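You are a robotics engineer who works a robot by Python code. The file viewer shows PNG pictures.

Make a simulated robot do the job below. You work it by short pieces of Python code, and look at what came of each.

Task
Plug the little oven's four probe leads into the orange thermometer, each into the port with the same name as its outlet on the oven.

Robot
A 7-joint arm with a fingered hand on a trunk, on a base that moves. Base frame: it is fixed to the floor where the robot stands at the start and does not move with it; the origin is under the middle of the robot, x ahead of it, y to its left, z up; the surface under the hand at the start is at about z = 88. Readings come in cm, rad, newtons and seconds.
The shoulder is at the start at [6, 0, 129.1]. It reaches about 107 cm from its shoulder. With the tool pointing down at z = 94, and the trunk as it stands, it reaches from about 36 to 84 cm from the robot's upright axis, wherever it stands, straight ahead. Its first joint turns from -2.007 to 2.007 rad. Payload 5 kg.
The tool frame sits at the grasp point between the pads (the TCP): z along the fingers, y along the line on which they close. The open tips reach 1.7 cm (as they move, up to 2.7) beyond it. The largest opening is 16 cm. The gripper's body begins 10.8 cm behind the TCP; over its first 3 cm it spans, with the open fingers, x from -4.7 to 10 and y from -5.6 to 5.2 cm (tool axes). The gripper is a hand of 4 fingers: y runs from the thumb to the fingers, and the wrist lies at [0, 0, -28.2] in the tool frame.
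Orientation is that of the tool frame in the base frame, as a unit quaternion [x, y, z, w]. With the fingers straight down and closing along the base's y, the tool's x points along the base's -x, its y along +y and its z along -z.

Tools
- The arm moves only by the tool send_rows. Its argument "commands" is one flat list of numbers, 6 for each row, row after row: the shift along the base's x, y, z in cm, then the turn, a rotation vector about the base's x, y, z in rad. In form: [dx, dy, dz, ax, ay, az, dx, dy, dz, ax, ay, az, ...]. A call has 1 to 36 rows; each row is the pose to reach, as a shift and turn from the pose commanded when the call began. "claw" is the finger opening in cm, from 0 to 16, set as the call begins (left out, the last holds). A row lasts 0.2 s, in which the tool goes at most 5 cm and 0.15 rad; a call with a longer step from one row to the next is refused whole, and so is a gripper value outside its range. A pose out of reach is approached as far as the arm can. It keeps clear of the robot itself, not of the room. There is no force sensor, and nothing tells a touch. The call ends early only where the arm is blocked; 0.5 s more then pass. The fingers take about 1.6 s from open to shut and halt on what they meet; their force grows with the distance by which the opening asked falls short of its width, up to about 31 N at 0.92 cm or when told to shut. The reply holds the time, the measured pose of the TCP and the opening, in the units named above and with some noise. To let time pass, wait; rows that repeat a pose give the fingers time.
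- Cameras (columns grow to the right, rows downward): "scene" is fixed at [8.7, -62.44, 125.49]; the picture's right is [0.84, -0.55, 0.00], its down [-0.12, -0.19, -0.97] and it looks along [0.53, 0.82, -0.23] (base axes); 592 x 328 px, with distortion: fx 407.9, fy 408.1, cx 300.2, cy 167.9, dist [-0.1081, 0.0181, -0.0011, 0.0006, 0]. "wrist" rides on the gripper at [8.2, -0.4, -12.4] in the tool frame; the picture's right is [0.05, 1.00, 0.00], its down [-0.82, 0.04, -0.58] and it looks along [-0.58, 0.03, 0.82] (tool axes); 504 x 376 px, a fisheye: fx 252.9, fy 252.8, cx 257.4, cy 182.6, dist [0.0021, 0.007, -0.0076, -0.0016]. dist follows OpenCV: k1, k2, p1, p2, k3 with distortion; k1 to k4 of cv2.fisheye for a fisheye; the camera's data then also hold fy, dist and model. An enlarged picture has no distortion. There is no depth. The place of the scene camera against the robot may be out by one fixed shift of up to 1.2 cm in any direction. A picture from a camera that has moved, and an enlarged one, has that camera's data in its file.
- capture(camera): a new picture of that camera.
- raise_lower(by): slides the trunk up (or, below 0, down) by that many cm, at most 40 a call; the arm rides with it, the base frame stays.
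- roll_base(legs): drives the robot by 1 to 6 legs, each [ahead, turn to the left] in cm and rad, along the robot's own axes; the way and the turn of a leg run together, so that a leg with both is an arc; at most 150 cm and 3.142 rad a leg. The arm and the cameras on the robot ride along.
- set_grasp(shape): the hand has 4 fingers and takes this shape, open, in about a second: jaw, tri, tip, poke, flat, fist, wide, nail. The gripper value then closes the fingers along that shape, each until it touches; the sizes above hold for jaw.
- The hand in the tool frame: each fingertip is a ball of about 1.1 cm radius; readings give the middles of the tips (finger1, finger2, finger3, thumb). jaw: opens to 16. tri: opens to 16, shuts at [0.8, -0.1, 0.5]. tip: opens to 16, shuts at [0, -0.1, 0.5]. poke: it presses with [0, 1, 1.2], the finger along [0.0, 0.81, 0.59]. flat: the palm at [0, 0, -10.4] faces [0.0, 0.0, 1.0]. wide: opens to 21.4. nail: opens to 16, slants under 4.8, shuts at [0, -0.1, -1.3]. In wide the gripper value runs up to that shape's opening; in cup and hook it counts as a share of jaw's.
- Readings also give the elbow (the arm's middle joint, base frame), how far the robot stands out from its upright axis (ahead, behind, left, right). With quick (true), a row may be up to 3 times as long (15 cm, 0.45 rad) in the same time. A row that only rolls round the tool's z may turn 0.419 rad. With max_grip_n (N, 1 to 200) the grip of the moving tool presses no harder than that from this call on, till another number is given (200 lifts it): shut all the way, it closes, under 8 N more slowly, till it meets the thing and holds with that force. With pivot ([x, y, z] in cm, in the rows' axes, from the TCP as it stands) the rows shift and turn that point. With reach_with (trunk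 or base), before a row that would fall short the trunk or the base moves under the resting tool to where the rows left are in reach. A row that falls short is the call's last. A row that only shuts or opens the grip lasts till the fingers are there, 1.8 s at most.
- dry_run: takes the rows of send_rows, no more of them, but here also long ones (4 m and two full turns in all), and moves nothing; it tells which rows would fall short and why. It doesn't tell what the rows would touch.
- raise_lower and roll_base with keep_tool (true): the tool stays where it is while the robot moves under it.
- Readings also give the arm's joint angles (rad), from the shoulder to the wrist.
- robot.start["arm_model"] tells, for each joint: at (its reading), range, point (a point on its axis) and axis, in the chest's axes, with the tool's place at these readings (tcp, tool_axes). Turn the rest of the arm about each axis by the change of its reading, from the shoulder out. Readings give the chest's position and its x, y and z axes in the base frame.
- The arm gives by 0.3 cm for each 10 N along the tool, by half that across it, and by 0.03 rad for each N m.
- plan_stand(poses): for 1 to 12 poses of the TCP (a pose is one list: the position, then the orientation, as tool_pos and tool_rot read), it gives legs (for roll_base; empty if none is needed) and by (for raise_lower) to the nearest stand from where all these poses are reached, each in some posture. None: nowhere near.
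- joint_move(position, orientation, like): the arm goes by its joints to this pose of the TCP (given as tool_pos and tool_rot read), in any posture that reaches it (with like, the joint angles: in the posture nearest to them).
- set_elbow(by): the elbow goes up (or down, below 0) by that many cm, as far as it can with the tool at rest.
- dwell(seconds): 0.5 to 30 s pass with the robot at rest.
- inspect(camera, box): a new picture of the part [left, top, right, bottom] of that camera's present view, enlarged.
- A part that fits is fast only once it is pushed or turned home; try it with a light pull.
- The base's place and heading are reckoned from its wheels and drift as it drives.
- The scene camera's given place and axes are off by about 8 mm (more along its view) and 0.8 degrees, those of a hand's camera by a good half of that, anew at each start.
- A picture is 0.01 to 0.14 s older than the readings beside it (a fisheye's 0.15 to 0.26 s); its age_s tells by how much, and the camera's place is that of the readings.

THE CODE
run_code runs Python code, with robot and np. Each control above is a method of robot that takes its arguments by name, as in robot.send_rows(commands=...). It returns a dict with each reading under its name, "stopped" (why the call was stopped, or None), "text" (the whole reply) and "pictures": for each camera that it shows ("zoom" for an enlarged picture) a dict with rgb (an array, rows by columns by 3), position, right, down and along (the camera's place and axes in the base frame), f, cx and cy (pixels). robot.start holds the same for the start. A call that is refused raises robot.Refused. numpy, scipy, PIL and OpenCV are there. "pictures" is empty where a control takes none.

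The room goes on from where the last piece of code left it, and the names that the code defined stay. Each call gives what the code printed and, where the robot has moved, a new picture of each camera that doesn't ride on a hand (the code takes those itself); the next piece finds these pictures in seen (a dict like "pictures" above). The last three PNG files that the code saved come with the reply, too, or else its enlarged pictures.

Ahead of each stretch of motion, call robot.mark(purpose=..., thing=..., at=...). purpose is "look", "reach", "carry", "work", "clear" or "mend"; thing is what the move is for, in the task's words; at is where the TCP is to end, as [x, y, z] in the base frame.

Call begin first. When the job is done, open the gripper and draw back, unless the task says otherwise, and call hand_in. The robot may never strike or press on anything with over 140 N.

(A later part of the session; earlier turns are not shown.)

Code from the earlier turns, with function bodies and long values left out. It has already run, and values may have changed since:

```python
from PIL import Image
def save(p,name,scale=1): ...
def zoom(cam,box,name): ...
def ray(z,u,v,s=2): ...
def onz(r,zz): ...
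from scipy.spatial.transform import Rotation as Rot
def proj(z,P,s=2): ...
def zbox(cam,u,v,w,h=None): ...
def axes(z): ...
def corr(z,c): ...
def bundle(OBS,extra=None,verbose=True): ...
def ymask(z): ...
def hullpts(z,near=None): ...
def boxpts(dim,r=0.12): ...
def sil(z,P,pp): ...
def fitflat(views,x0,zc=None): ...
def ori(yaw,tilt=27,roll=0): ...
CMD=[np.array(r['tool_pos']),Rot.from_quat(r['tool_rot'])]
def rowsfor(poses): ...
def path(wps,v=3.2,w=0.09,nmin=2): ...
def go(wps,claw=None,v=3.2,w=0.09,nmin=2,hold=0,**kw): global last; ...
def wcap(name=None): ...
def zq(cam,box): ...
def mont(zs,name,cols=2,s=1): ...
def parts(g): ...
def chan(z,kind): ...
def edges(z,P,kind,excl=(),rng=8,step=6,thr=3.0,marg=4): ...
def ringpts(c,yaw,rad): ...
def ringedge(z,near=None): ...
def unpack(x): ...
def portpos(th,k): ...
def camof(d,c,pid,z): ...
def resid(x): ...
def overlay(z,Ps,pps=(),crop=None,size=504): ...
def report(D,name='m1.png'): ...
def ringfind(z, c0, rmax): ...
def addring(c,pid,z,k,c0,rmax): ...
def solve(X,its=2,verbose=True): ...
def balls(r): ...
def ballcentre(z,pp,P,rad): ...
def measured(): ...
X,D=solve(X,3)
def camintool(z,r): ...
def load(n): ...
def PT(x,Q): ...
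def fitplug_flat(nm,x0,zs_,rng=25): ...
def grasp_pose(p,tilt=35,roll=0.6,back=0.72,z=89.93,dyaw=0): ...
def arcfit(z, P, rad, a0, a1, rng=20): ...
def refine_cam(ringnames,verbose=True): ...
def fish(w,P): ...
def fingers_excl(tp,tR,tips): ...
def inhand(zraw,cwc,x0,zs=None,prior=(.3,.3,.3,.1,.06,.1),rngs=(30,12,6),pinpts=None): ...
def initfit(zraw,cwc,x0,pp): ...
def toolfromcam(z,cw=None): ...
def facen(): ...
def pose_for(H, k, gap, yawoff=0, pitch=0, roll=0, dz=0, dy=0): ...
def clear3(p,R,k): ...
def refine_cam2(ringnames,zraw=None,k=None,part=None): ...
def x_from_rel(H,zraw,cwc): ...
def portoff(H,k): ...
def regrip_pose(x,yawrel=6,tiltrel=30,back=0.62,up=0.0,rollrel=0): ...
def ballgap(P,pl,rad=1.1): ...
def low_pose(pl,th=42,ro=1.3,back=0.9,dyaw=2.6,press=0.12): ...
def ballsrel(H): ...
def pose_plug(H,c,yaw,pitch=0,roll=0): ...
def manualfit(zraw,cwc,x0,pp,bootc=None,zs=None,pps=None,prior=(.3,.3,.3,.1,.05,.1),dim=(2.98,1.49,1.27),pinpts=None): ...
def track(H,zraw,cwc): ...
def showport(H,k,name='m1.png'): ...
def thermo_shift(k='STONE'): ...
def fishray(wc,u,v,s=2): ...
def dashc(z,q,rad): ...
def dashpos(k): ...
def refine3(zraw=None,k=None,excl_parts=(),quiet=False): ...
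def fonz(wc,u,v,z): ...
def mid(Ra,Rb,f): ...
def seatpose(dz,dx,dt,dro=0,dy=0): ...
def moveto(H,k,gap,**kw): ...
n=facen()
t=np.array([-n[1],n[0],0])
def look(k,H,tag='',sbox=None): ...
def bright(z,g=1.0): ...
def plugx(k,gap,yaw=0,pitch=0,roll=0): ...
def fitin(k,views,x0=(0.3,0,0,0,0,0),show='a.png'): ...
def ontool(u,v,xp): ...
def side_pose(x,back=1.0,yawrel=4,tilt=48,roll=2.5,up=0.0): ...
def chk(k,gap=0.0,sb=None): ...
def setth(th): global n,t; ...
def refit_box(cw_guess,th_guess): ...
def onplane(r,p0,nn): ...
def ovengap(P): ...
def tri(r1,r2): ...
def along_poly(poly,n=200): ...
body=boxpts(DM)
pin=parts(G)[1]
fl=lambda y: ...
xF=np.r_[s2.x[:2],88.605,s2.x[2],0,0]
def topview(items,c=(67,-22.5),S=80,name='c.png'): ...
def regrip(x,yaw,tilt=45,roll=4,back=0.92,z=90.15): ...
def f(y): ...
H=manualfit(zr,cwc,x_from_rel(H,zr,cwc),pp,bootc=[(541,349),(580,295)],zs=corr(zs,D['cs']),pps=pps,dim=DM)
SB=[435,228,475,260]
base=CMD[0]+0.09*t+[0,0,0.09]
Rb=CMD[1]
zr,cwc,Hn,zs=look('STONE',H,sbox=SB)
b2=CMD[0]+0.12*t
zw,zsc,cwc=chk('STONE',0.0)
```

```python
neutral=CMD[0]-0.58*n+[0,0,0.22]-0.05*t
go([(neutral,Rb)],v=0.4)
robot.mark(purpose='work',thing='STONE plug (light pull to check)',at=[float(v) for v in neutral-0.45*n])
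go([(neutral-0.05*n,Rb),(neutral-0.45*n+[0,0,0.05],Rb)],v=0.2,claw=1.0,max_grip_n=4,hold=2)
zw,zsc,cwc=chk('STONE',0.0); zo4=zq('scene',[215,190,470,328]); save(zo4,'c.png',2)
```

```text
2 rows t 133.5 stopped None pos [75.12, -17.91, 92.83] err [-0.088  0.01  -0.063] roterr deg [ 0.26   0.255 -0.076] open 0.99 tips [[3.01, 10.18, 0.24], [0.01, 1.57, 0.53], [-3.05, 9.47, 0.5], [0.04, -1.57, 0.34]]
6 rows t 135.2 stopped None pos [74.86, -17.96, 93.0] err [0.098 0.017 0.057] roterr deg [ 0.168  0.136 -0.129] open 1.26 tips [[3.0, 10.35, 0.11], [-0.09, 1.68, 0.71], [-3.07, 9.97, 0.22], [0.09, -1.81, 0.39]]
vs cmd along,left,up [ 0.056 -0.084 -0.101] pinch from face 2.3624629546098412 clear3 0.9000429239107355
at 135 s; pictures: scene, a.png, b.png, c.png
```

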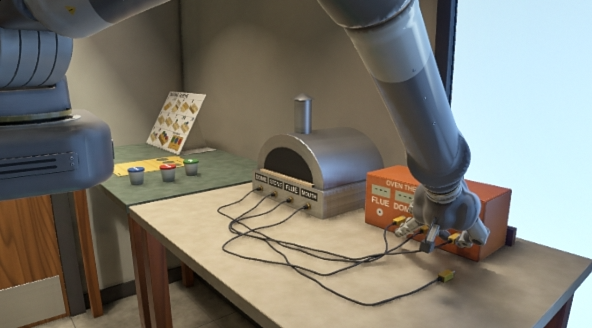

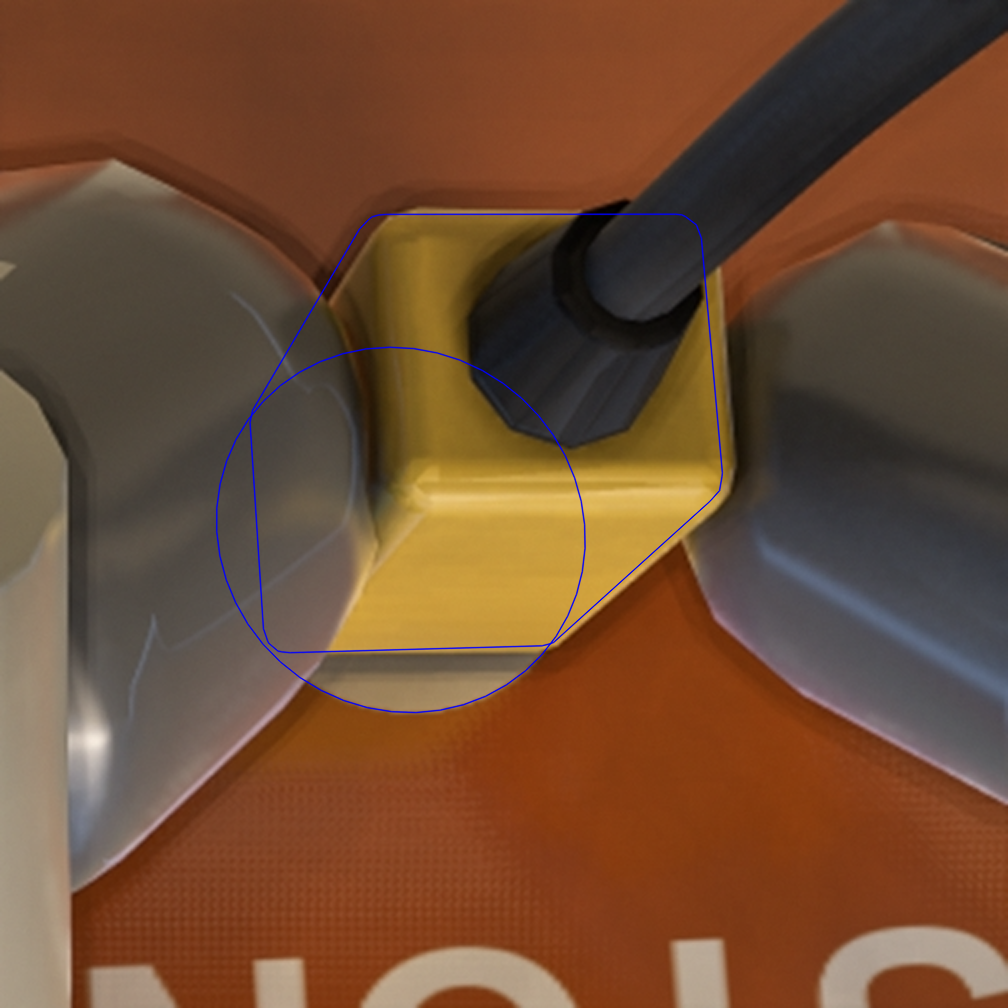

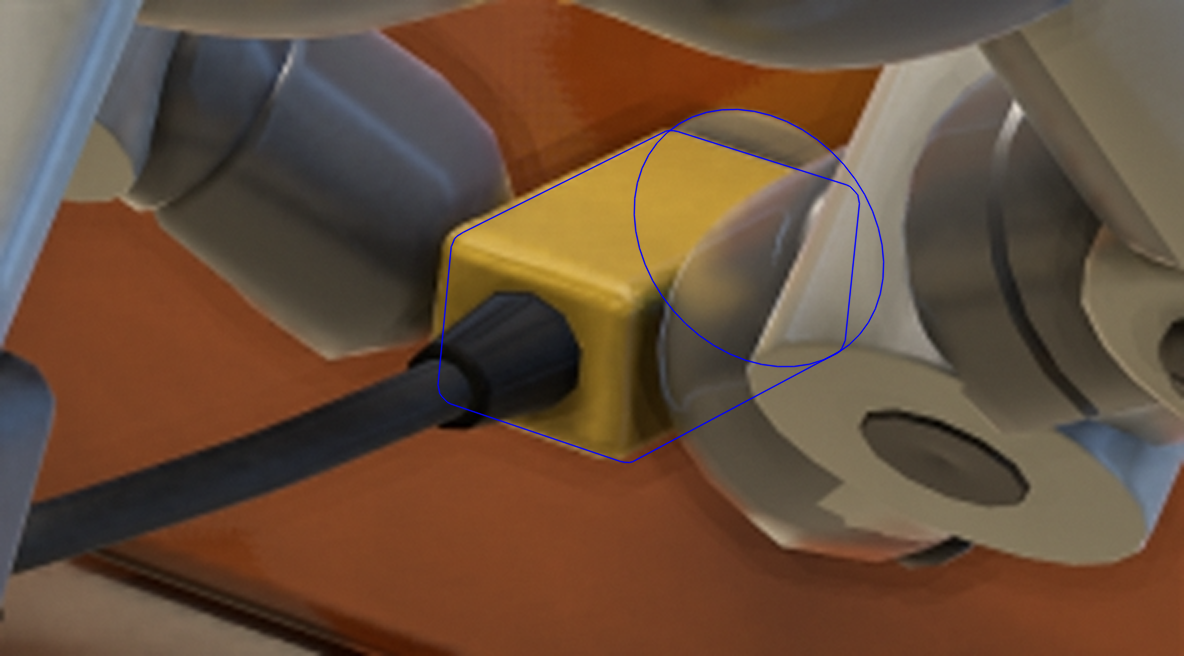

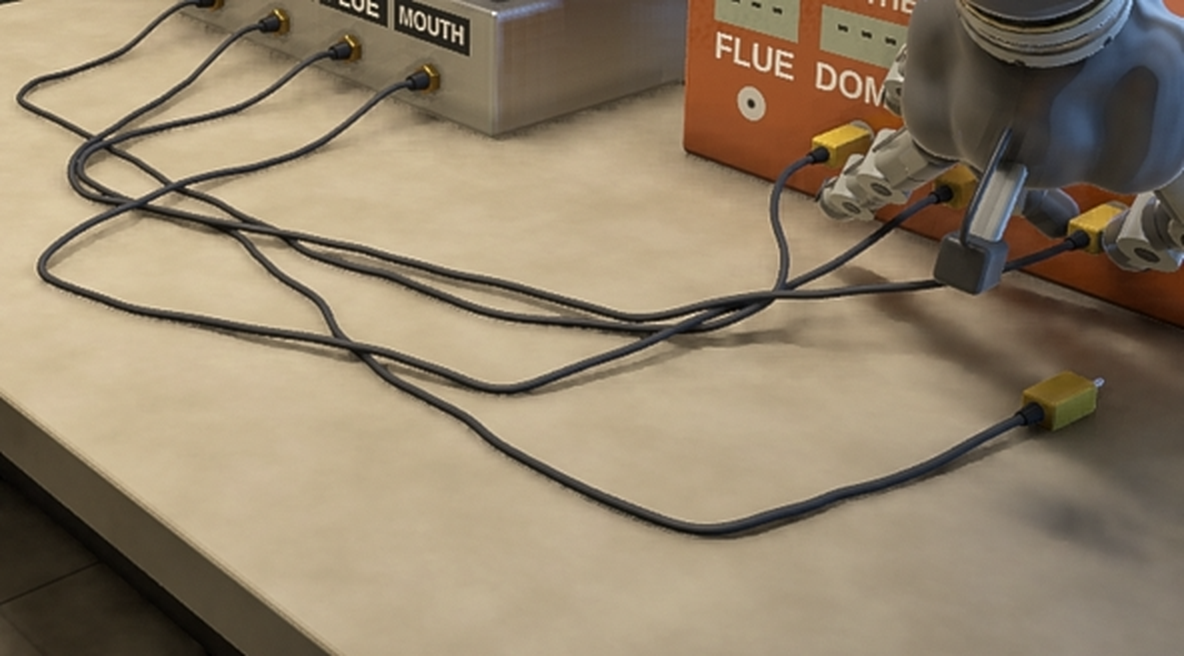

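```python
w=wcap('a.png'); wc=corr(w,cwc)
zl=zq('scene',[335,225,440,285]); save(zl,'b.png',2); zlc=corr(zl,D['cs'])
uv=zq('scene',[428,260,468,292]); xf,im=fitplug_flat('FLUE',[xF[0],xF[1],xF[3]],[(corr(uv,D['cs']),[])]); D['pl']['FLUE']=xf
zl2=zq('wrist',[380,10,504,170]); save(zl2,'c.png',2)
for th,ro in [(36,2.0),(33,2.5)]:
    c,R=low_pose(xf,th,ro,back=0.35,dyaw=2.6); print(c,[(c+[0,0,0.25]+R.apply(f)).round(1) for f in ([3,12.45,-1.5],[3,10.9,-0.35])])
```

```text
FLUE [ 67.265 -22.426   0.047] yaw deg 2.6676633639556973 1.5676983026858518 [120]
[ 66.576 -22.339  89.781] [array([ 62.1, -10.2,  89.9]), array([ 62.9, -11.7,  88.9])]
[ 66.6   -22.341  89.835] [array([ 62.1, -10.2,  90.3]), array([ 62.9, -11.7,  89.2])]
at 135 s; pictures: a.png, b.png, c.png
```

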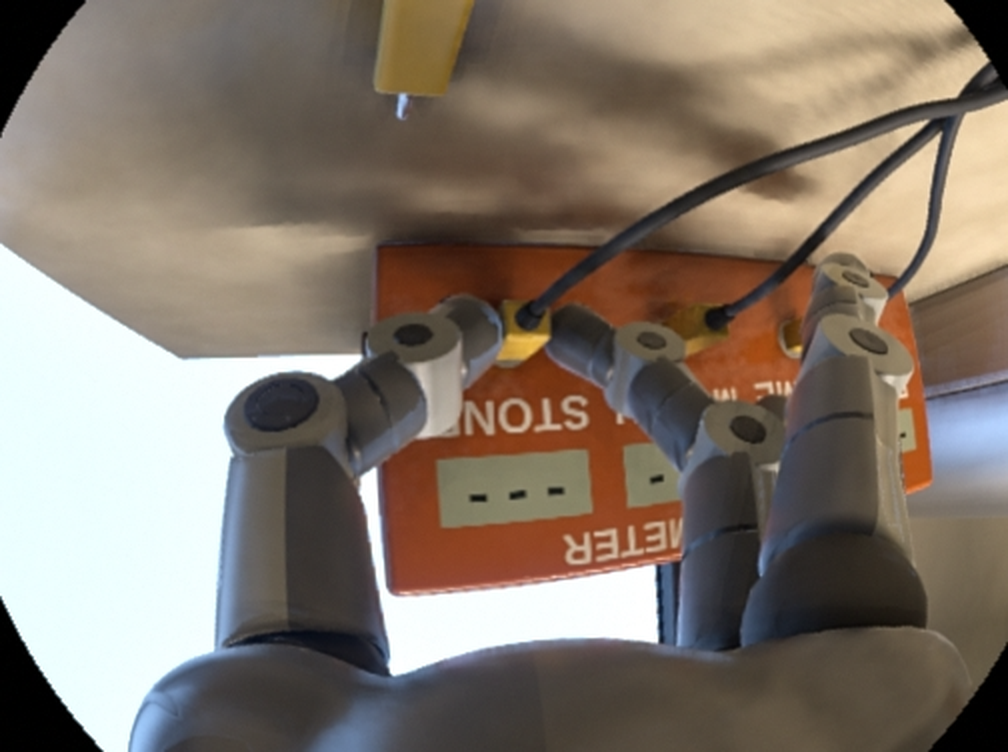

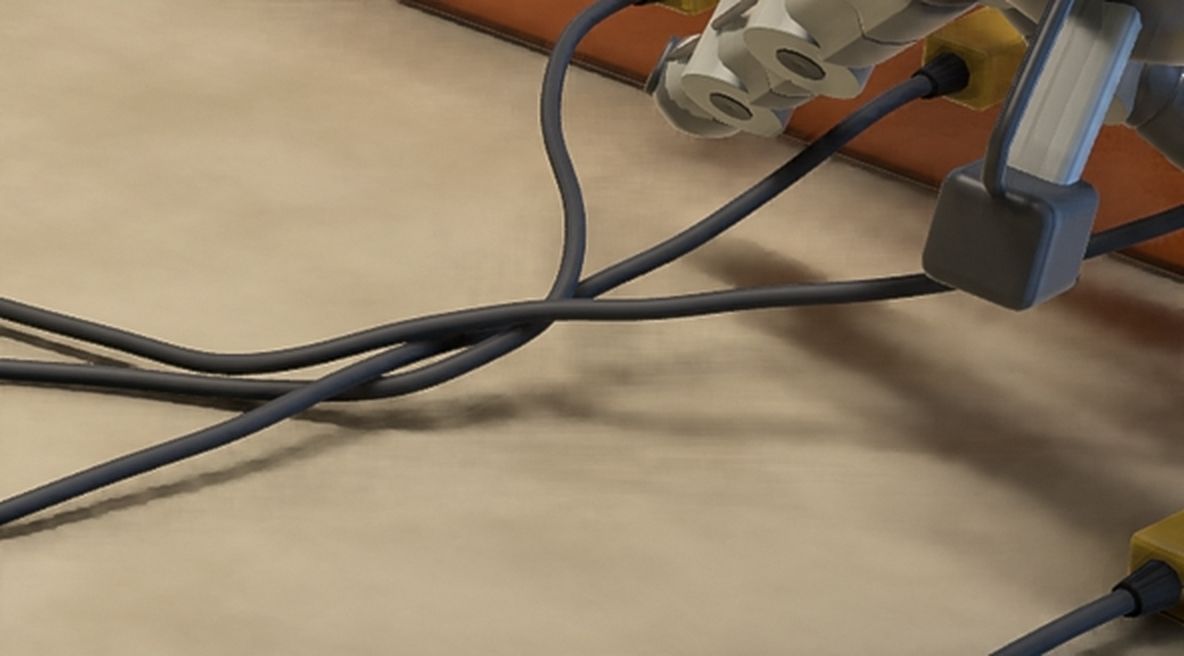

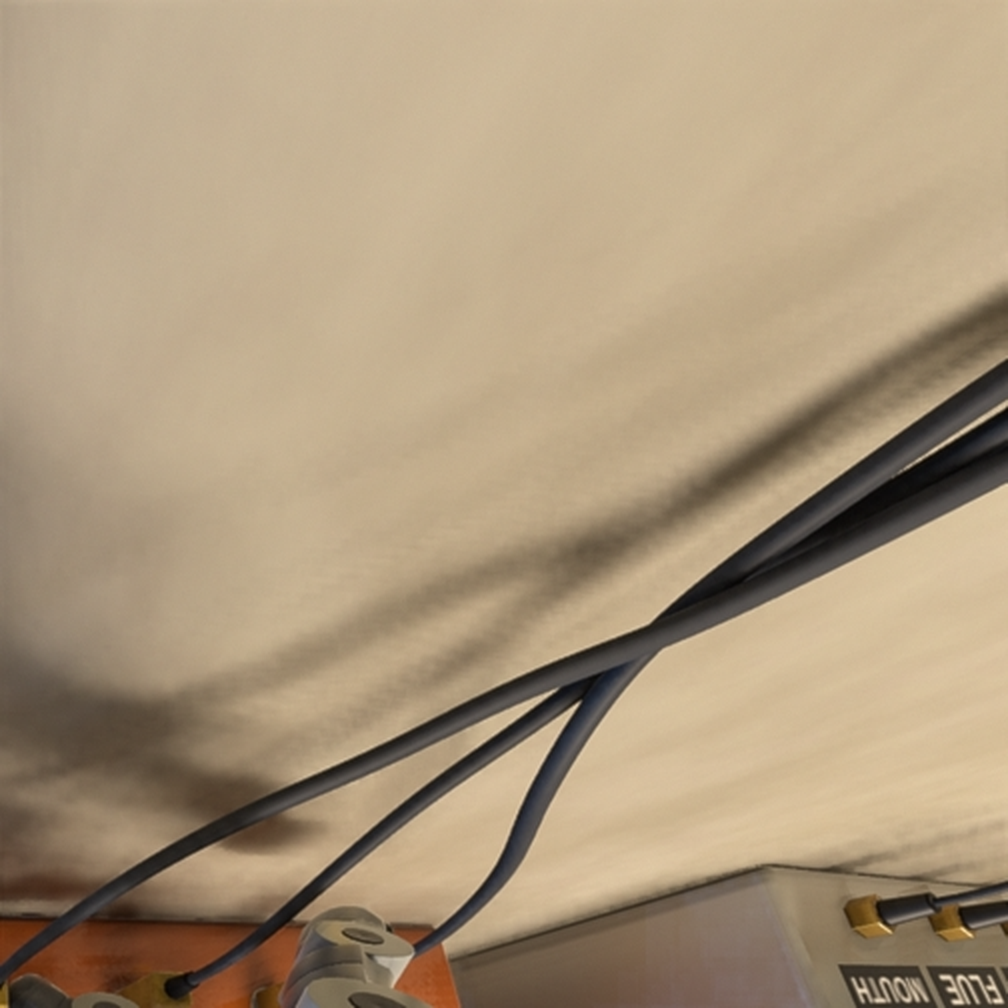

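```python
z2=corr(zl2,cwc); L={}
for nm,wp,sp in [('STONE',[(30,950),(120,885),(250,812),(400,745),(520,690),(650,640),(800,572),(900,518),(1000,468)],[(1180,218),(1090,242),(920,287),(760,297),(640,309),(540,310),(430,326),(320,353),(230,364),(130,343),(0,308)]),
                 ('MOUTH',[(230,957),(320,885),(420,795),(560,705)],[(920,85),(850,128),(760,195),(680,242),(590,287),(500,322),(420,349),(340,383),(250,423),(120,472),(0,512)]),
                 ('DOME',[(470,912),(515,850),(555,765),(610,690),(700,595),(800,525),(900,448),(1000,380)],[(600,12),(562,55),(550,110),(570,190),(574,250),(560,300),(520,333),(450,366),(380,389),(300,390),(150,380),(0,370)])]:
    S=along_poly(sp,400); L[nm]=[]
    for u,v in wp:
        c=[tri(ray(z2,u,v),ray(zlc,*q)) for q in S]; b=min(c,key=lambda e:e[1]); print(nm,b[0].round(1),round(b[1],2)); L[nm].append(b[0])
zf=zq('wrist',[175,0,250,70])
xf2,ims=fitplug_flat('FLUE',[xF[0],xF[1],xF[3]],[(corr(uv,D['cs']),[]),(corr(zf,cwc),[])],rng=30); mont(im+ims,'a.png',cols=3)
```

```text
STONE [ 70.1 -18.5  92.5] 0.0
STONE [ 65.6 -19.5  93.4] 0.0
STONE [ 66.2 -16.   91.3] 0.0
STONE [ 64.4 -15.1  91.3] 0.0
STONE [ 63.7 -13.2  90.5] 0.0
STONE [63.7 -6.2 87.2] 0.0
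STONE [61.9 -9.5 89.2] 0.0
STONE [ 61.1 -13.2  91.1] 0.0
STONE [60.6 -9.5 89.3] 0.0
MOUTH [ 70.9 -11.5  92. ] 0.01
MOUTH [ 67.9 -11.7  91.3] 0.0
MOUTH [ 66.2 -10.6  89.9] 0.01
MOUTH [ 64.  -10.7  89.8] 0.0
DOME [67.7 -6.2 91.6] 0.01
DOME [65.9 -8.2 91.1] 0.01
DOME [ 64.5 -10.   90.5] 0.01
DOME [ 63.4 -10.9  90.1] 0.02
DOME [ 62.5 -10.7  89.3] 0.0
DOME [62.1 -4.4 85.6] 0.0
DOME [ 61.  -10.   88.6] 0.0
DOME [60.4 -9.6 88.3] 0.0
FLUE [ 67.272 -22.366   0.112] yaw deg 6.3970263780715735 2.4901335111514986 [81, 93]
at 135 s; pictures: a.png
```

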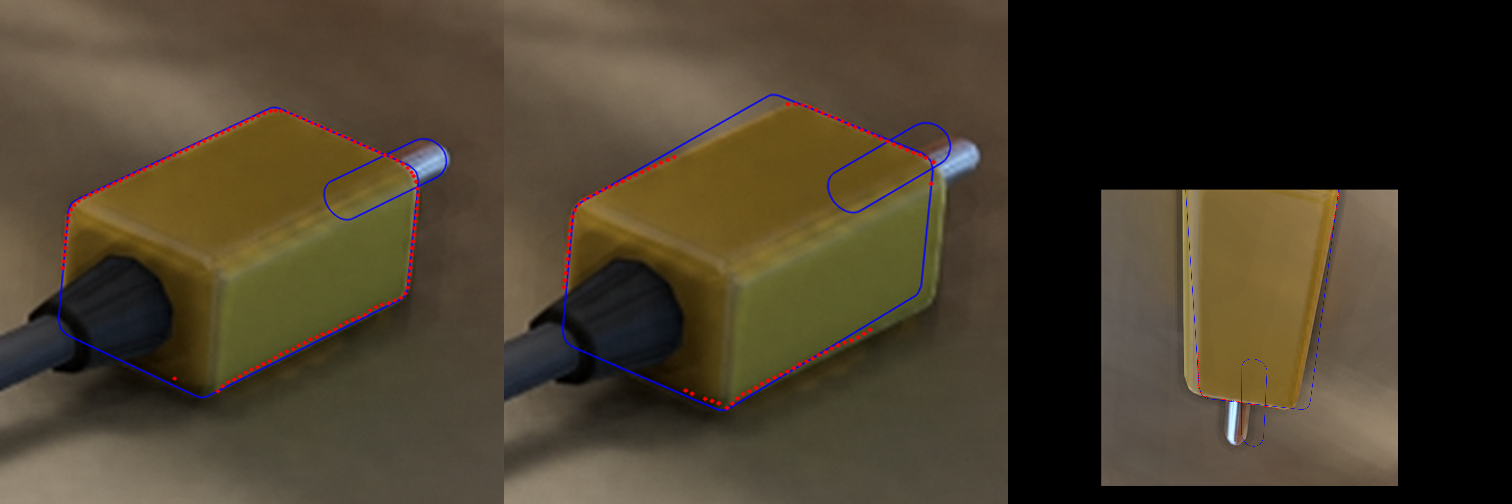

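```python
cF,RF=low_pose(np.array([67.27,-22.44,0.047]),36,1.6,back=0.35,dyaw=2.2); print(cF)
c=CMD[0].copy(); R0=CMD[1]
robot.mark(purpose='reach',thing='FLUE plug',at=[float(v) for v in cF])
wps=[(c-0.15*n+[0,0,0.3],R0),(c-0.7*n+[0,0,2.3],R0),(np.array([69.6,-21.6,94.9]),mid(R0,RF,0.65)),(cF+[0.1,-0.05,2.6],RF),(cF+[0,0,0.85],RF)]
ps=[(c,R0)]+path(wps,2.2,0.09,2); ps+=[ps[-1]]*3
last=robot.send_rows(commands=rowsfor(ps),claw=2.9); CMD[0]=np.array(ps[-1][0]); CMD[1]=ps[-1][1]
print(len(ps),last['stopped'],last['tool_pos'],np.array(last['tool_pos'])-CMD[0],last['opening'],last['fingertips'])
w=wcap('b.png')
cwc=refine3()
zr=zq('wrist',[225,120,295,190]); zw=corr(zr,cwc); tp,tR=toolfromcam(zw)
x,im=fitplug_flat('FLUE',[67.27,-22.44,0.047],[(zw,[])]); Image.fromarray(im[0]).save('a.png')
print('tool by vision',tp,tp-CMD[0],np.degrees((tR*CMD[1].inv()).as_rotvec()))
Rz=Rot.from_euler('z',x[2])
for i in (3,1): print(i,Rz.inv().apply(tp+tR.apply(last['fingertips'][i])-[x[0],x[1],88.605]))
print('shut line',[Rz.inv().apply(tp+tR.apply(q)-[x[0],x[1],88.605]) for q in ([-0.03,-1.95,0.4],[0,1.6,0.58])])
save(zq('scene',[370,215,480,300]),'c.png',2)
```

```text
[ 66.581 -22.348  89.764]
13 None [66.54, -22.11, 90.64] [-0.041  0.238  0.026] 2.87 [[2.94, 12.52, -1.48], [0.04, 2.47, 0.69], [-2.95, 12.52, -1.47], [0.05, -2.7, 0.38]]
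cam dp [-0.11   0.032 -0.    -0.    -0.    -0.001] dashes 4 [0.01 0.   0.   0.  ] [('STONE', 43, 0.46)]
FLUE [ 67.348 -22.386   0.083] yaw deg 4.736372542592934 2.1482712618992097 [129]
tool by vision [ 66.49  -22.324  90.585] [-0.09   0.023 -0.029] [ 0.037 -0.062  0.063]
3 [-0.656 -2.556  1.567]
1 [-0.486  2.619  1.469]
shut line [array([-0.583, -1.807,  1.619]), array([-0.515,  1.746,  1.557])]
at 139 s; pictures: scene, b.png, a.png, c.png
```

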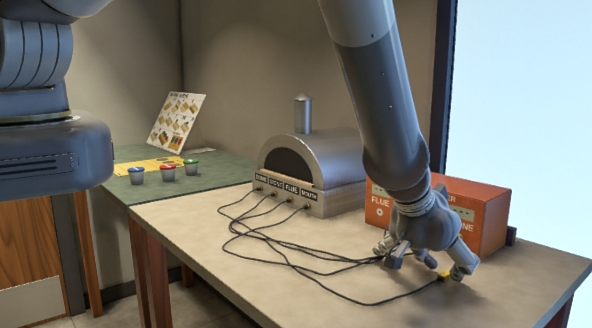

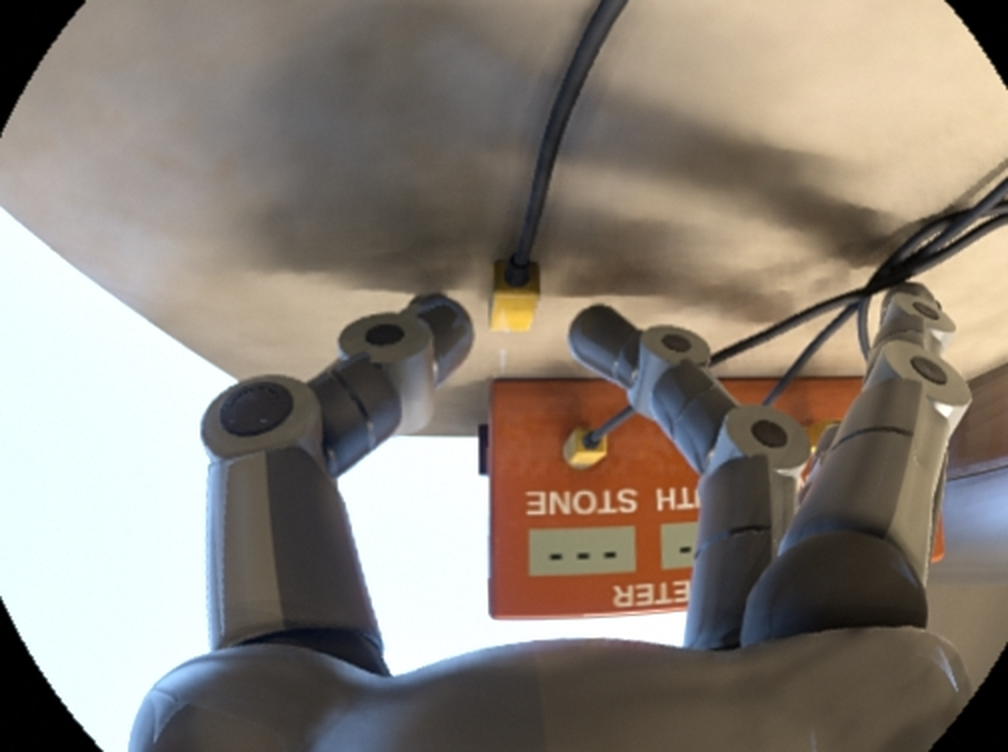

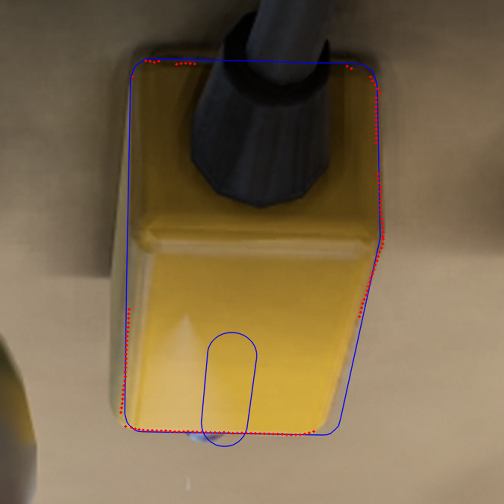

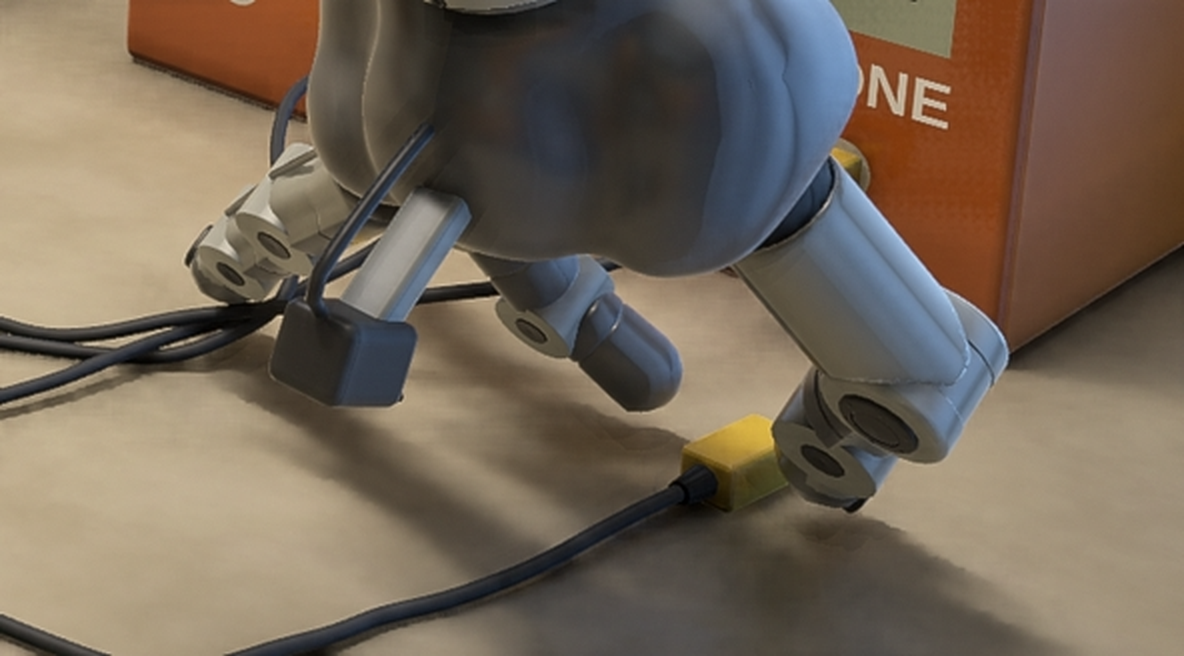

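```python
Image.fromarray(bright(zr,1.6)).save('a.png')
x=np.array([67.3,-22.45,0.04]); T=lambda x,Q:Rot.from_euler('z',x[2]).apply(Q)+[x[0],x[1],88.605]
Image.fromarray(overlay(zw,[T(x,body),T(x,pin)])).save('b.png')
```

```text
at 139 s; pictures: a.png, b.png
```

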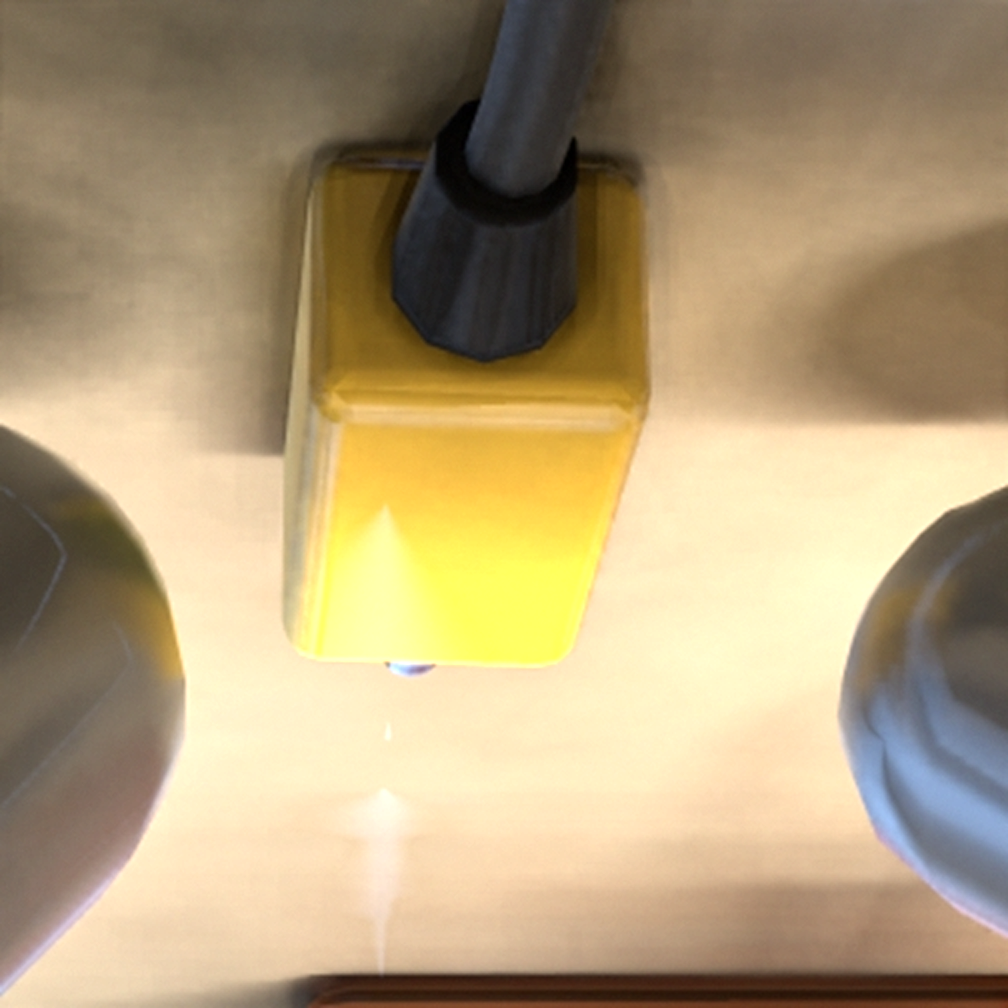

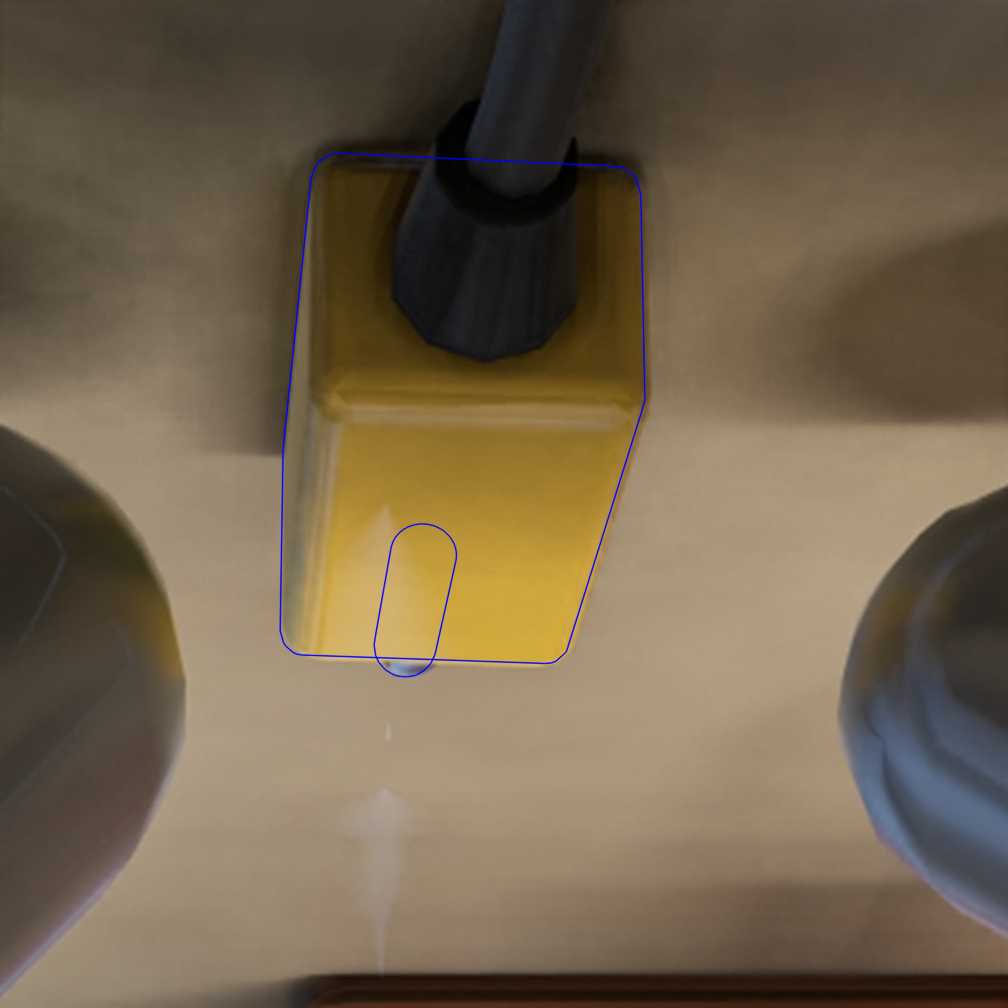

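```python
p=CMD[0]+[0.16,-0.24,-0.85]
go([(CMD[0]+[0.16,-0.26,-0.35],RF),(p,RF)],v=0.6)
go([(CMD[0],RF)],claw=1.0,max_grip_n=5,nmin=1,hold=3)
robot.mark(purpose='carry',thing='FLUE plug',at=[73.5,-18.0,95.0])
go([(CMD[0]+[0,0,1.2],RF),(CMD[0]+[0.1,0,2.8],RF)],v=0.9,hold=2)
zr=zq('wrist',[215,120,305,210]); save(zr,'b.png',2)
zs=zq('scene',[415,240,475,290]); save(zs,'c.png',2)
w=wcap('a.png')
```

```text
3 rows t 139.7 stopped None pos [66.77, -22.41, 90.12] err [0.029 0.178 0.356] roterr deg [ 0.054 -0.466  0.091] open 2.87 tips [[2.94, 12.52, -1.48], [0.04, 2.47, 0.69], [-2.95, 12.52, -1.47], [0.05, -2.7, 0.38]]
4 rows t 141.6 stopped None pos [66.73, -22.41, 89.95] err [-0.011  0.178  0.186] roterr deg [ 0.618 -0.08   0.164] open 1.35 tips [[2.97, 11.66, -0.79], [-0.01, 1.48, 0.48], [-3.03, 10.01, 0.19], [-0.03, -1.85, 0.49]]
7 rows t 143.1 stopped None pos [66.82, -22.46, 92.49] err [-0.021  0.128 -0.074] roterr deg [ 0.151 -0.208  0.128] open 0.95 tips [[3.1, 12.49, -1.57], [-0.01, 1.54, 0.6], [-2.95, 12.52, -1.43], [-0.02, -1.59, 0.36]]
at 143 s; pictures: scene, b.png, c.png, a.png
```

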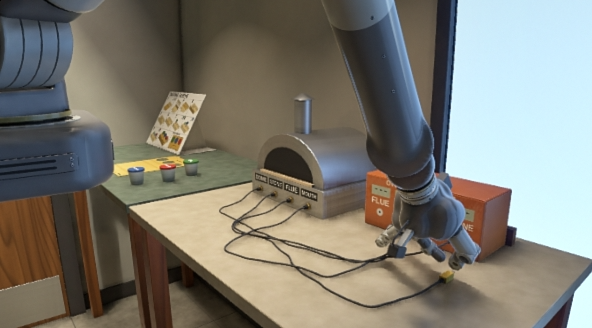

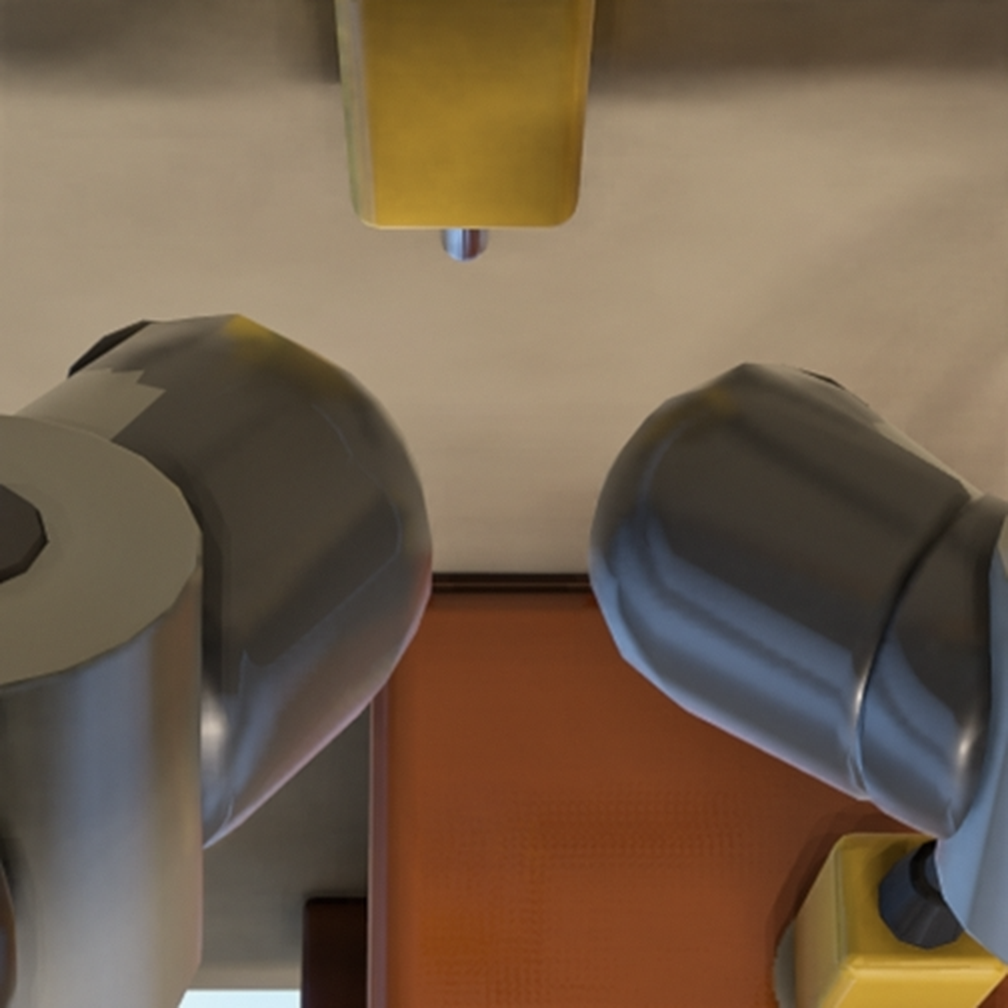

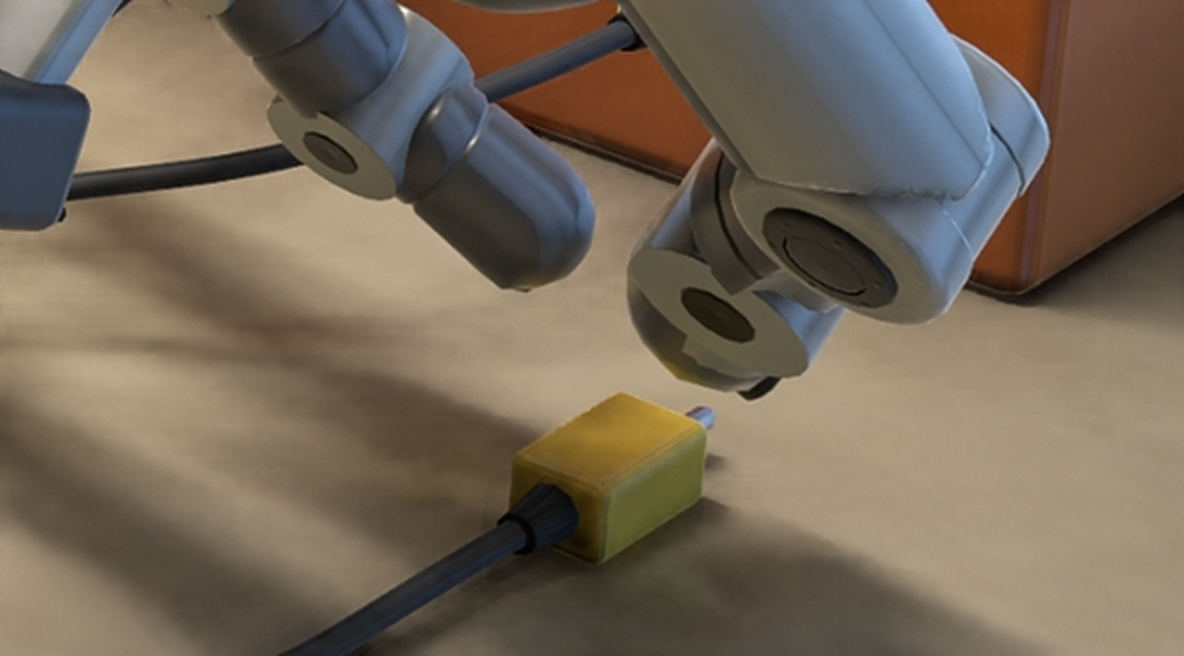

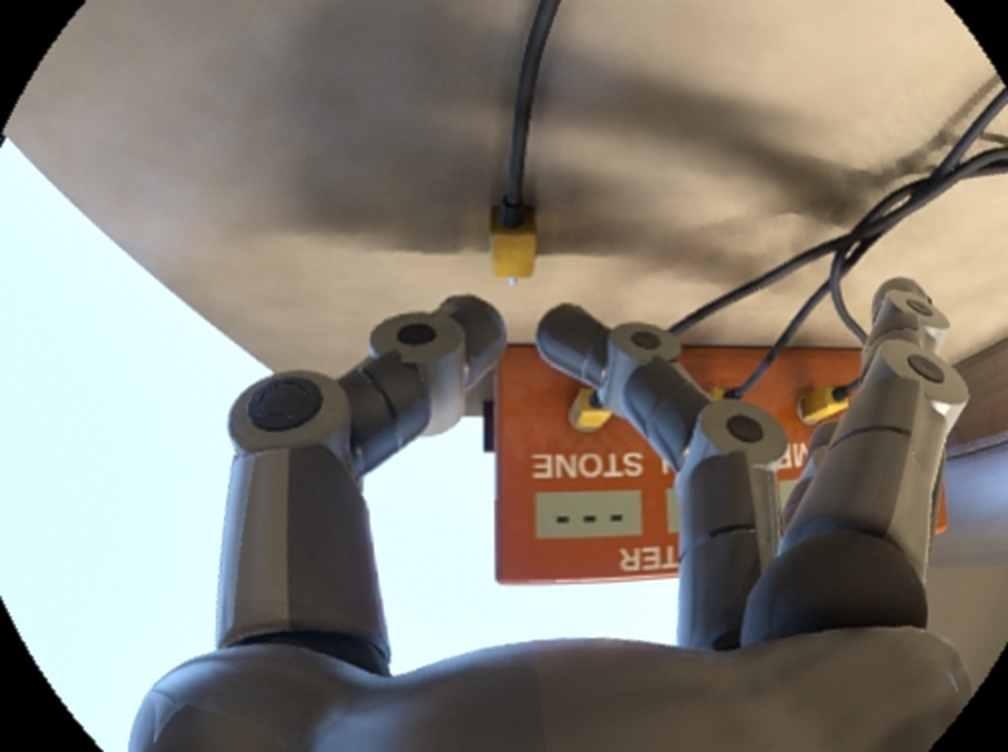

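```python
robot.mark(purpose='mend',thing='FLUE plug (take it with the nail pinch)',at=[66.9,-22.3,88.2])
go([(np.array([66.9,-22.4,94.7]),ori(8,20,3))],v=1.5,w=0.1,claw=3.0)
r=robot.set_grasp(shape='nail'); last=r; print(r['text'][:600])
go([(CMD[0]+[0,0,-2.0],CMD[1])],claw=2.6,v=0.5,hold=0) if False else None
```

```text
5 rows t 144.6 stopped None pos [66.79, -22.41, 94.67] err [-0.11 -0.01 -0.03] roterr deg [ 0.029 -0.077 -0.012] open 2.91 tips [[3.1, 12.49, -1.57], [0.03, 2.47, 0.57], [-2.95, 12.52, -1.43], [0.06, -2.76, 0.37]]
time_s: 145.5
tool_pos: [66.8, -22.39, 94.67]
tool_rot: [-0.063, 0.982, 0.038, 0.172]
opening: 16.0
shape: nail
fingertips: [[3.1, 12.49, -1.57], [0.01, 8.88, 0.74], [-2.95, 12.52, -1.43], [-0.01, -8.83, 0.54]]
joint angles: [0.667, 0.881, 0.283, 1.688, -0.002, 0.393, -2.398]
elbow: [31.98, -18.86, 150.78]
trunk travel left (down, up): [-90.0, 9.0]
robot x, y, heading: [0.02, 0.13, -0.002]
stands out: [69.9, 30.2, 34.5, 34.5]
chest position: [0.03, -0.01, 129.24]
chest axes: [[1.0, 0.0, -0.0001], [0.0, 1.0, 0.0], [0.0001, 0.0, 1.0]]
at 145 s; pictures: scene
```

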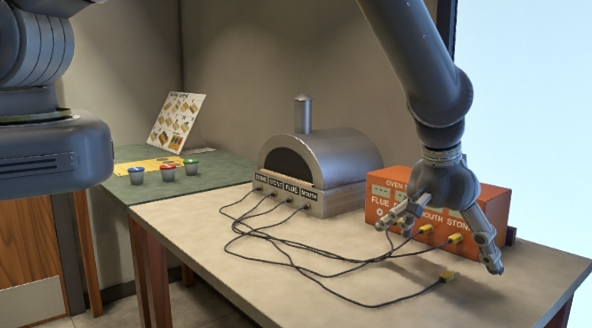

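```python
uv=zq('scene',[428,260,468,292]); xf,im=fitplug_flat('FLUE',[67.3,-22.4,0.1],[(corr(uv,D['cs']),[])],rng=30); D['pl']['FLUE']=xf
RN=ori(np.degrees(xf[2])+1.0,20,3); axF=np.array([np.cos(xf[2]),np.sin(xf[2]),0])
pN=np.array([xf[0],xf[1],91.6])-0.8*axF-RN.apply([0,-0.05,-1.3]); print(pN)
c=CMD[0].copy(); R0=CMD[1]
ps=[(c+(pN-c)*f,mid(R0,RN,min(1,f*3))) for f in (0.0,0.01,0.03,0.06,0.11,0.2,0.36,0.56,0.76,0.92,1,1,1,1)]
last=robot.send_rows(commands=rowsfor(ps),claw=2.6); CMD[0]=np.array(ps[-1][0]); CMD[1]=ps[-1][1]
print(len(ps),last['stopped'],last['tool_pos'],np.array(last['tool_pos'])-CMD[0],last['opening'],last['fingertips'])
w=wcap('a.png'); zr=zq('wrist',[185,90,335,240]); Image.fromarray(bright(zr,1.3)).save('b.png'); zs=zq('scene',[415,240,485,295]); Image.fromarray(bright(zs,1.2)).save('c.png')
```

```text
FLUE [ 67.104 -22.793   0.13 ] yaw deg 7.425990833391802 1.189695282114434 [117]
[ 66.734 -22.719  90.383]
14 None [66.79, -22.69, 90.42] [0.056 0.029 0.037] 2.55 [[2.99, 12.39, -1.48], [-0.07, 2.37, -1.23], [-3.03, 12.22, -1.22], [0.02, -2.55, -1.37]]
at 151 s; pictures: scene, a.png, b.png, c.png
```

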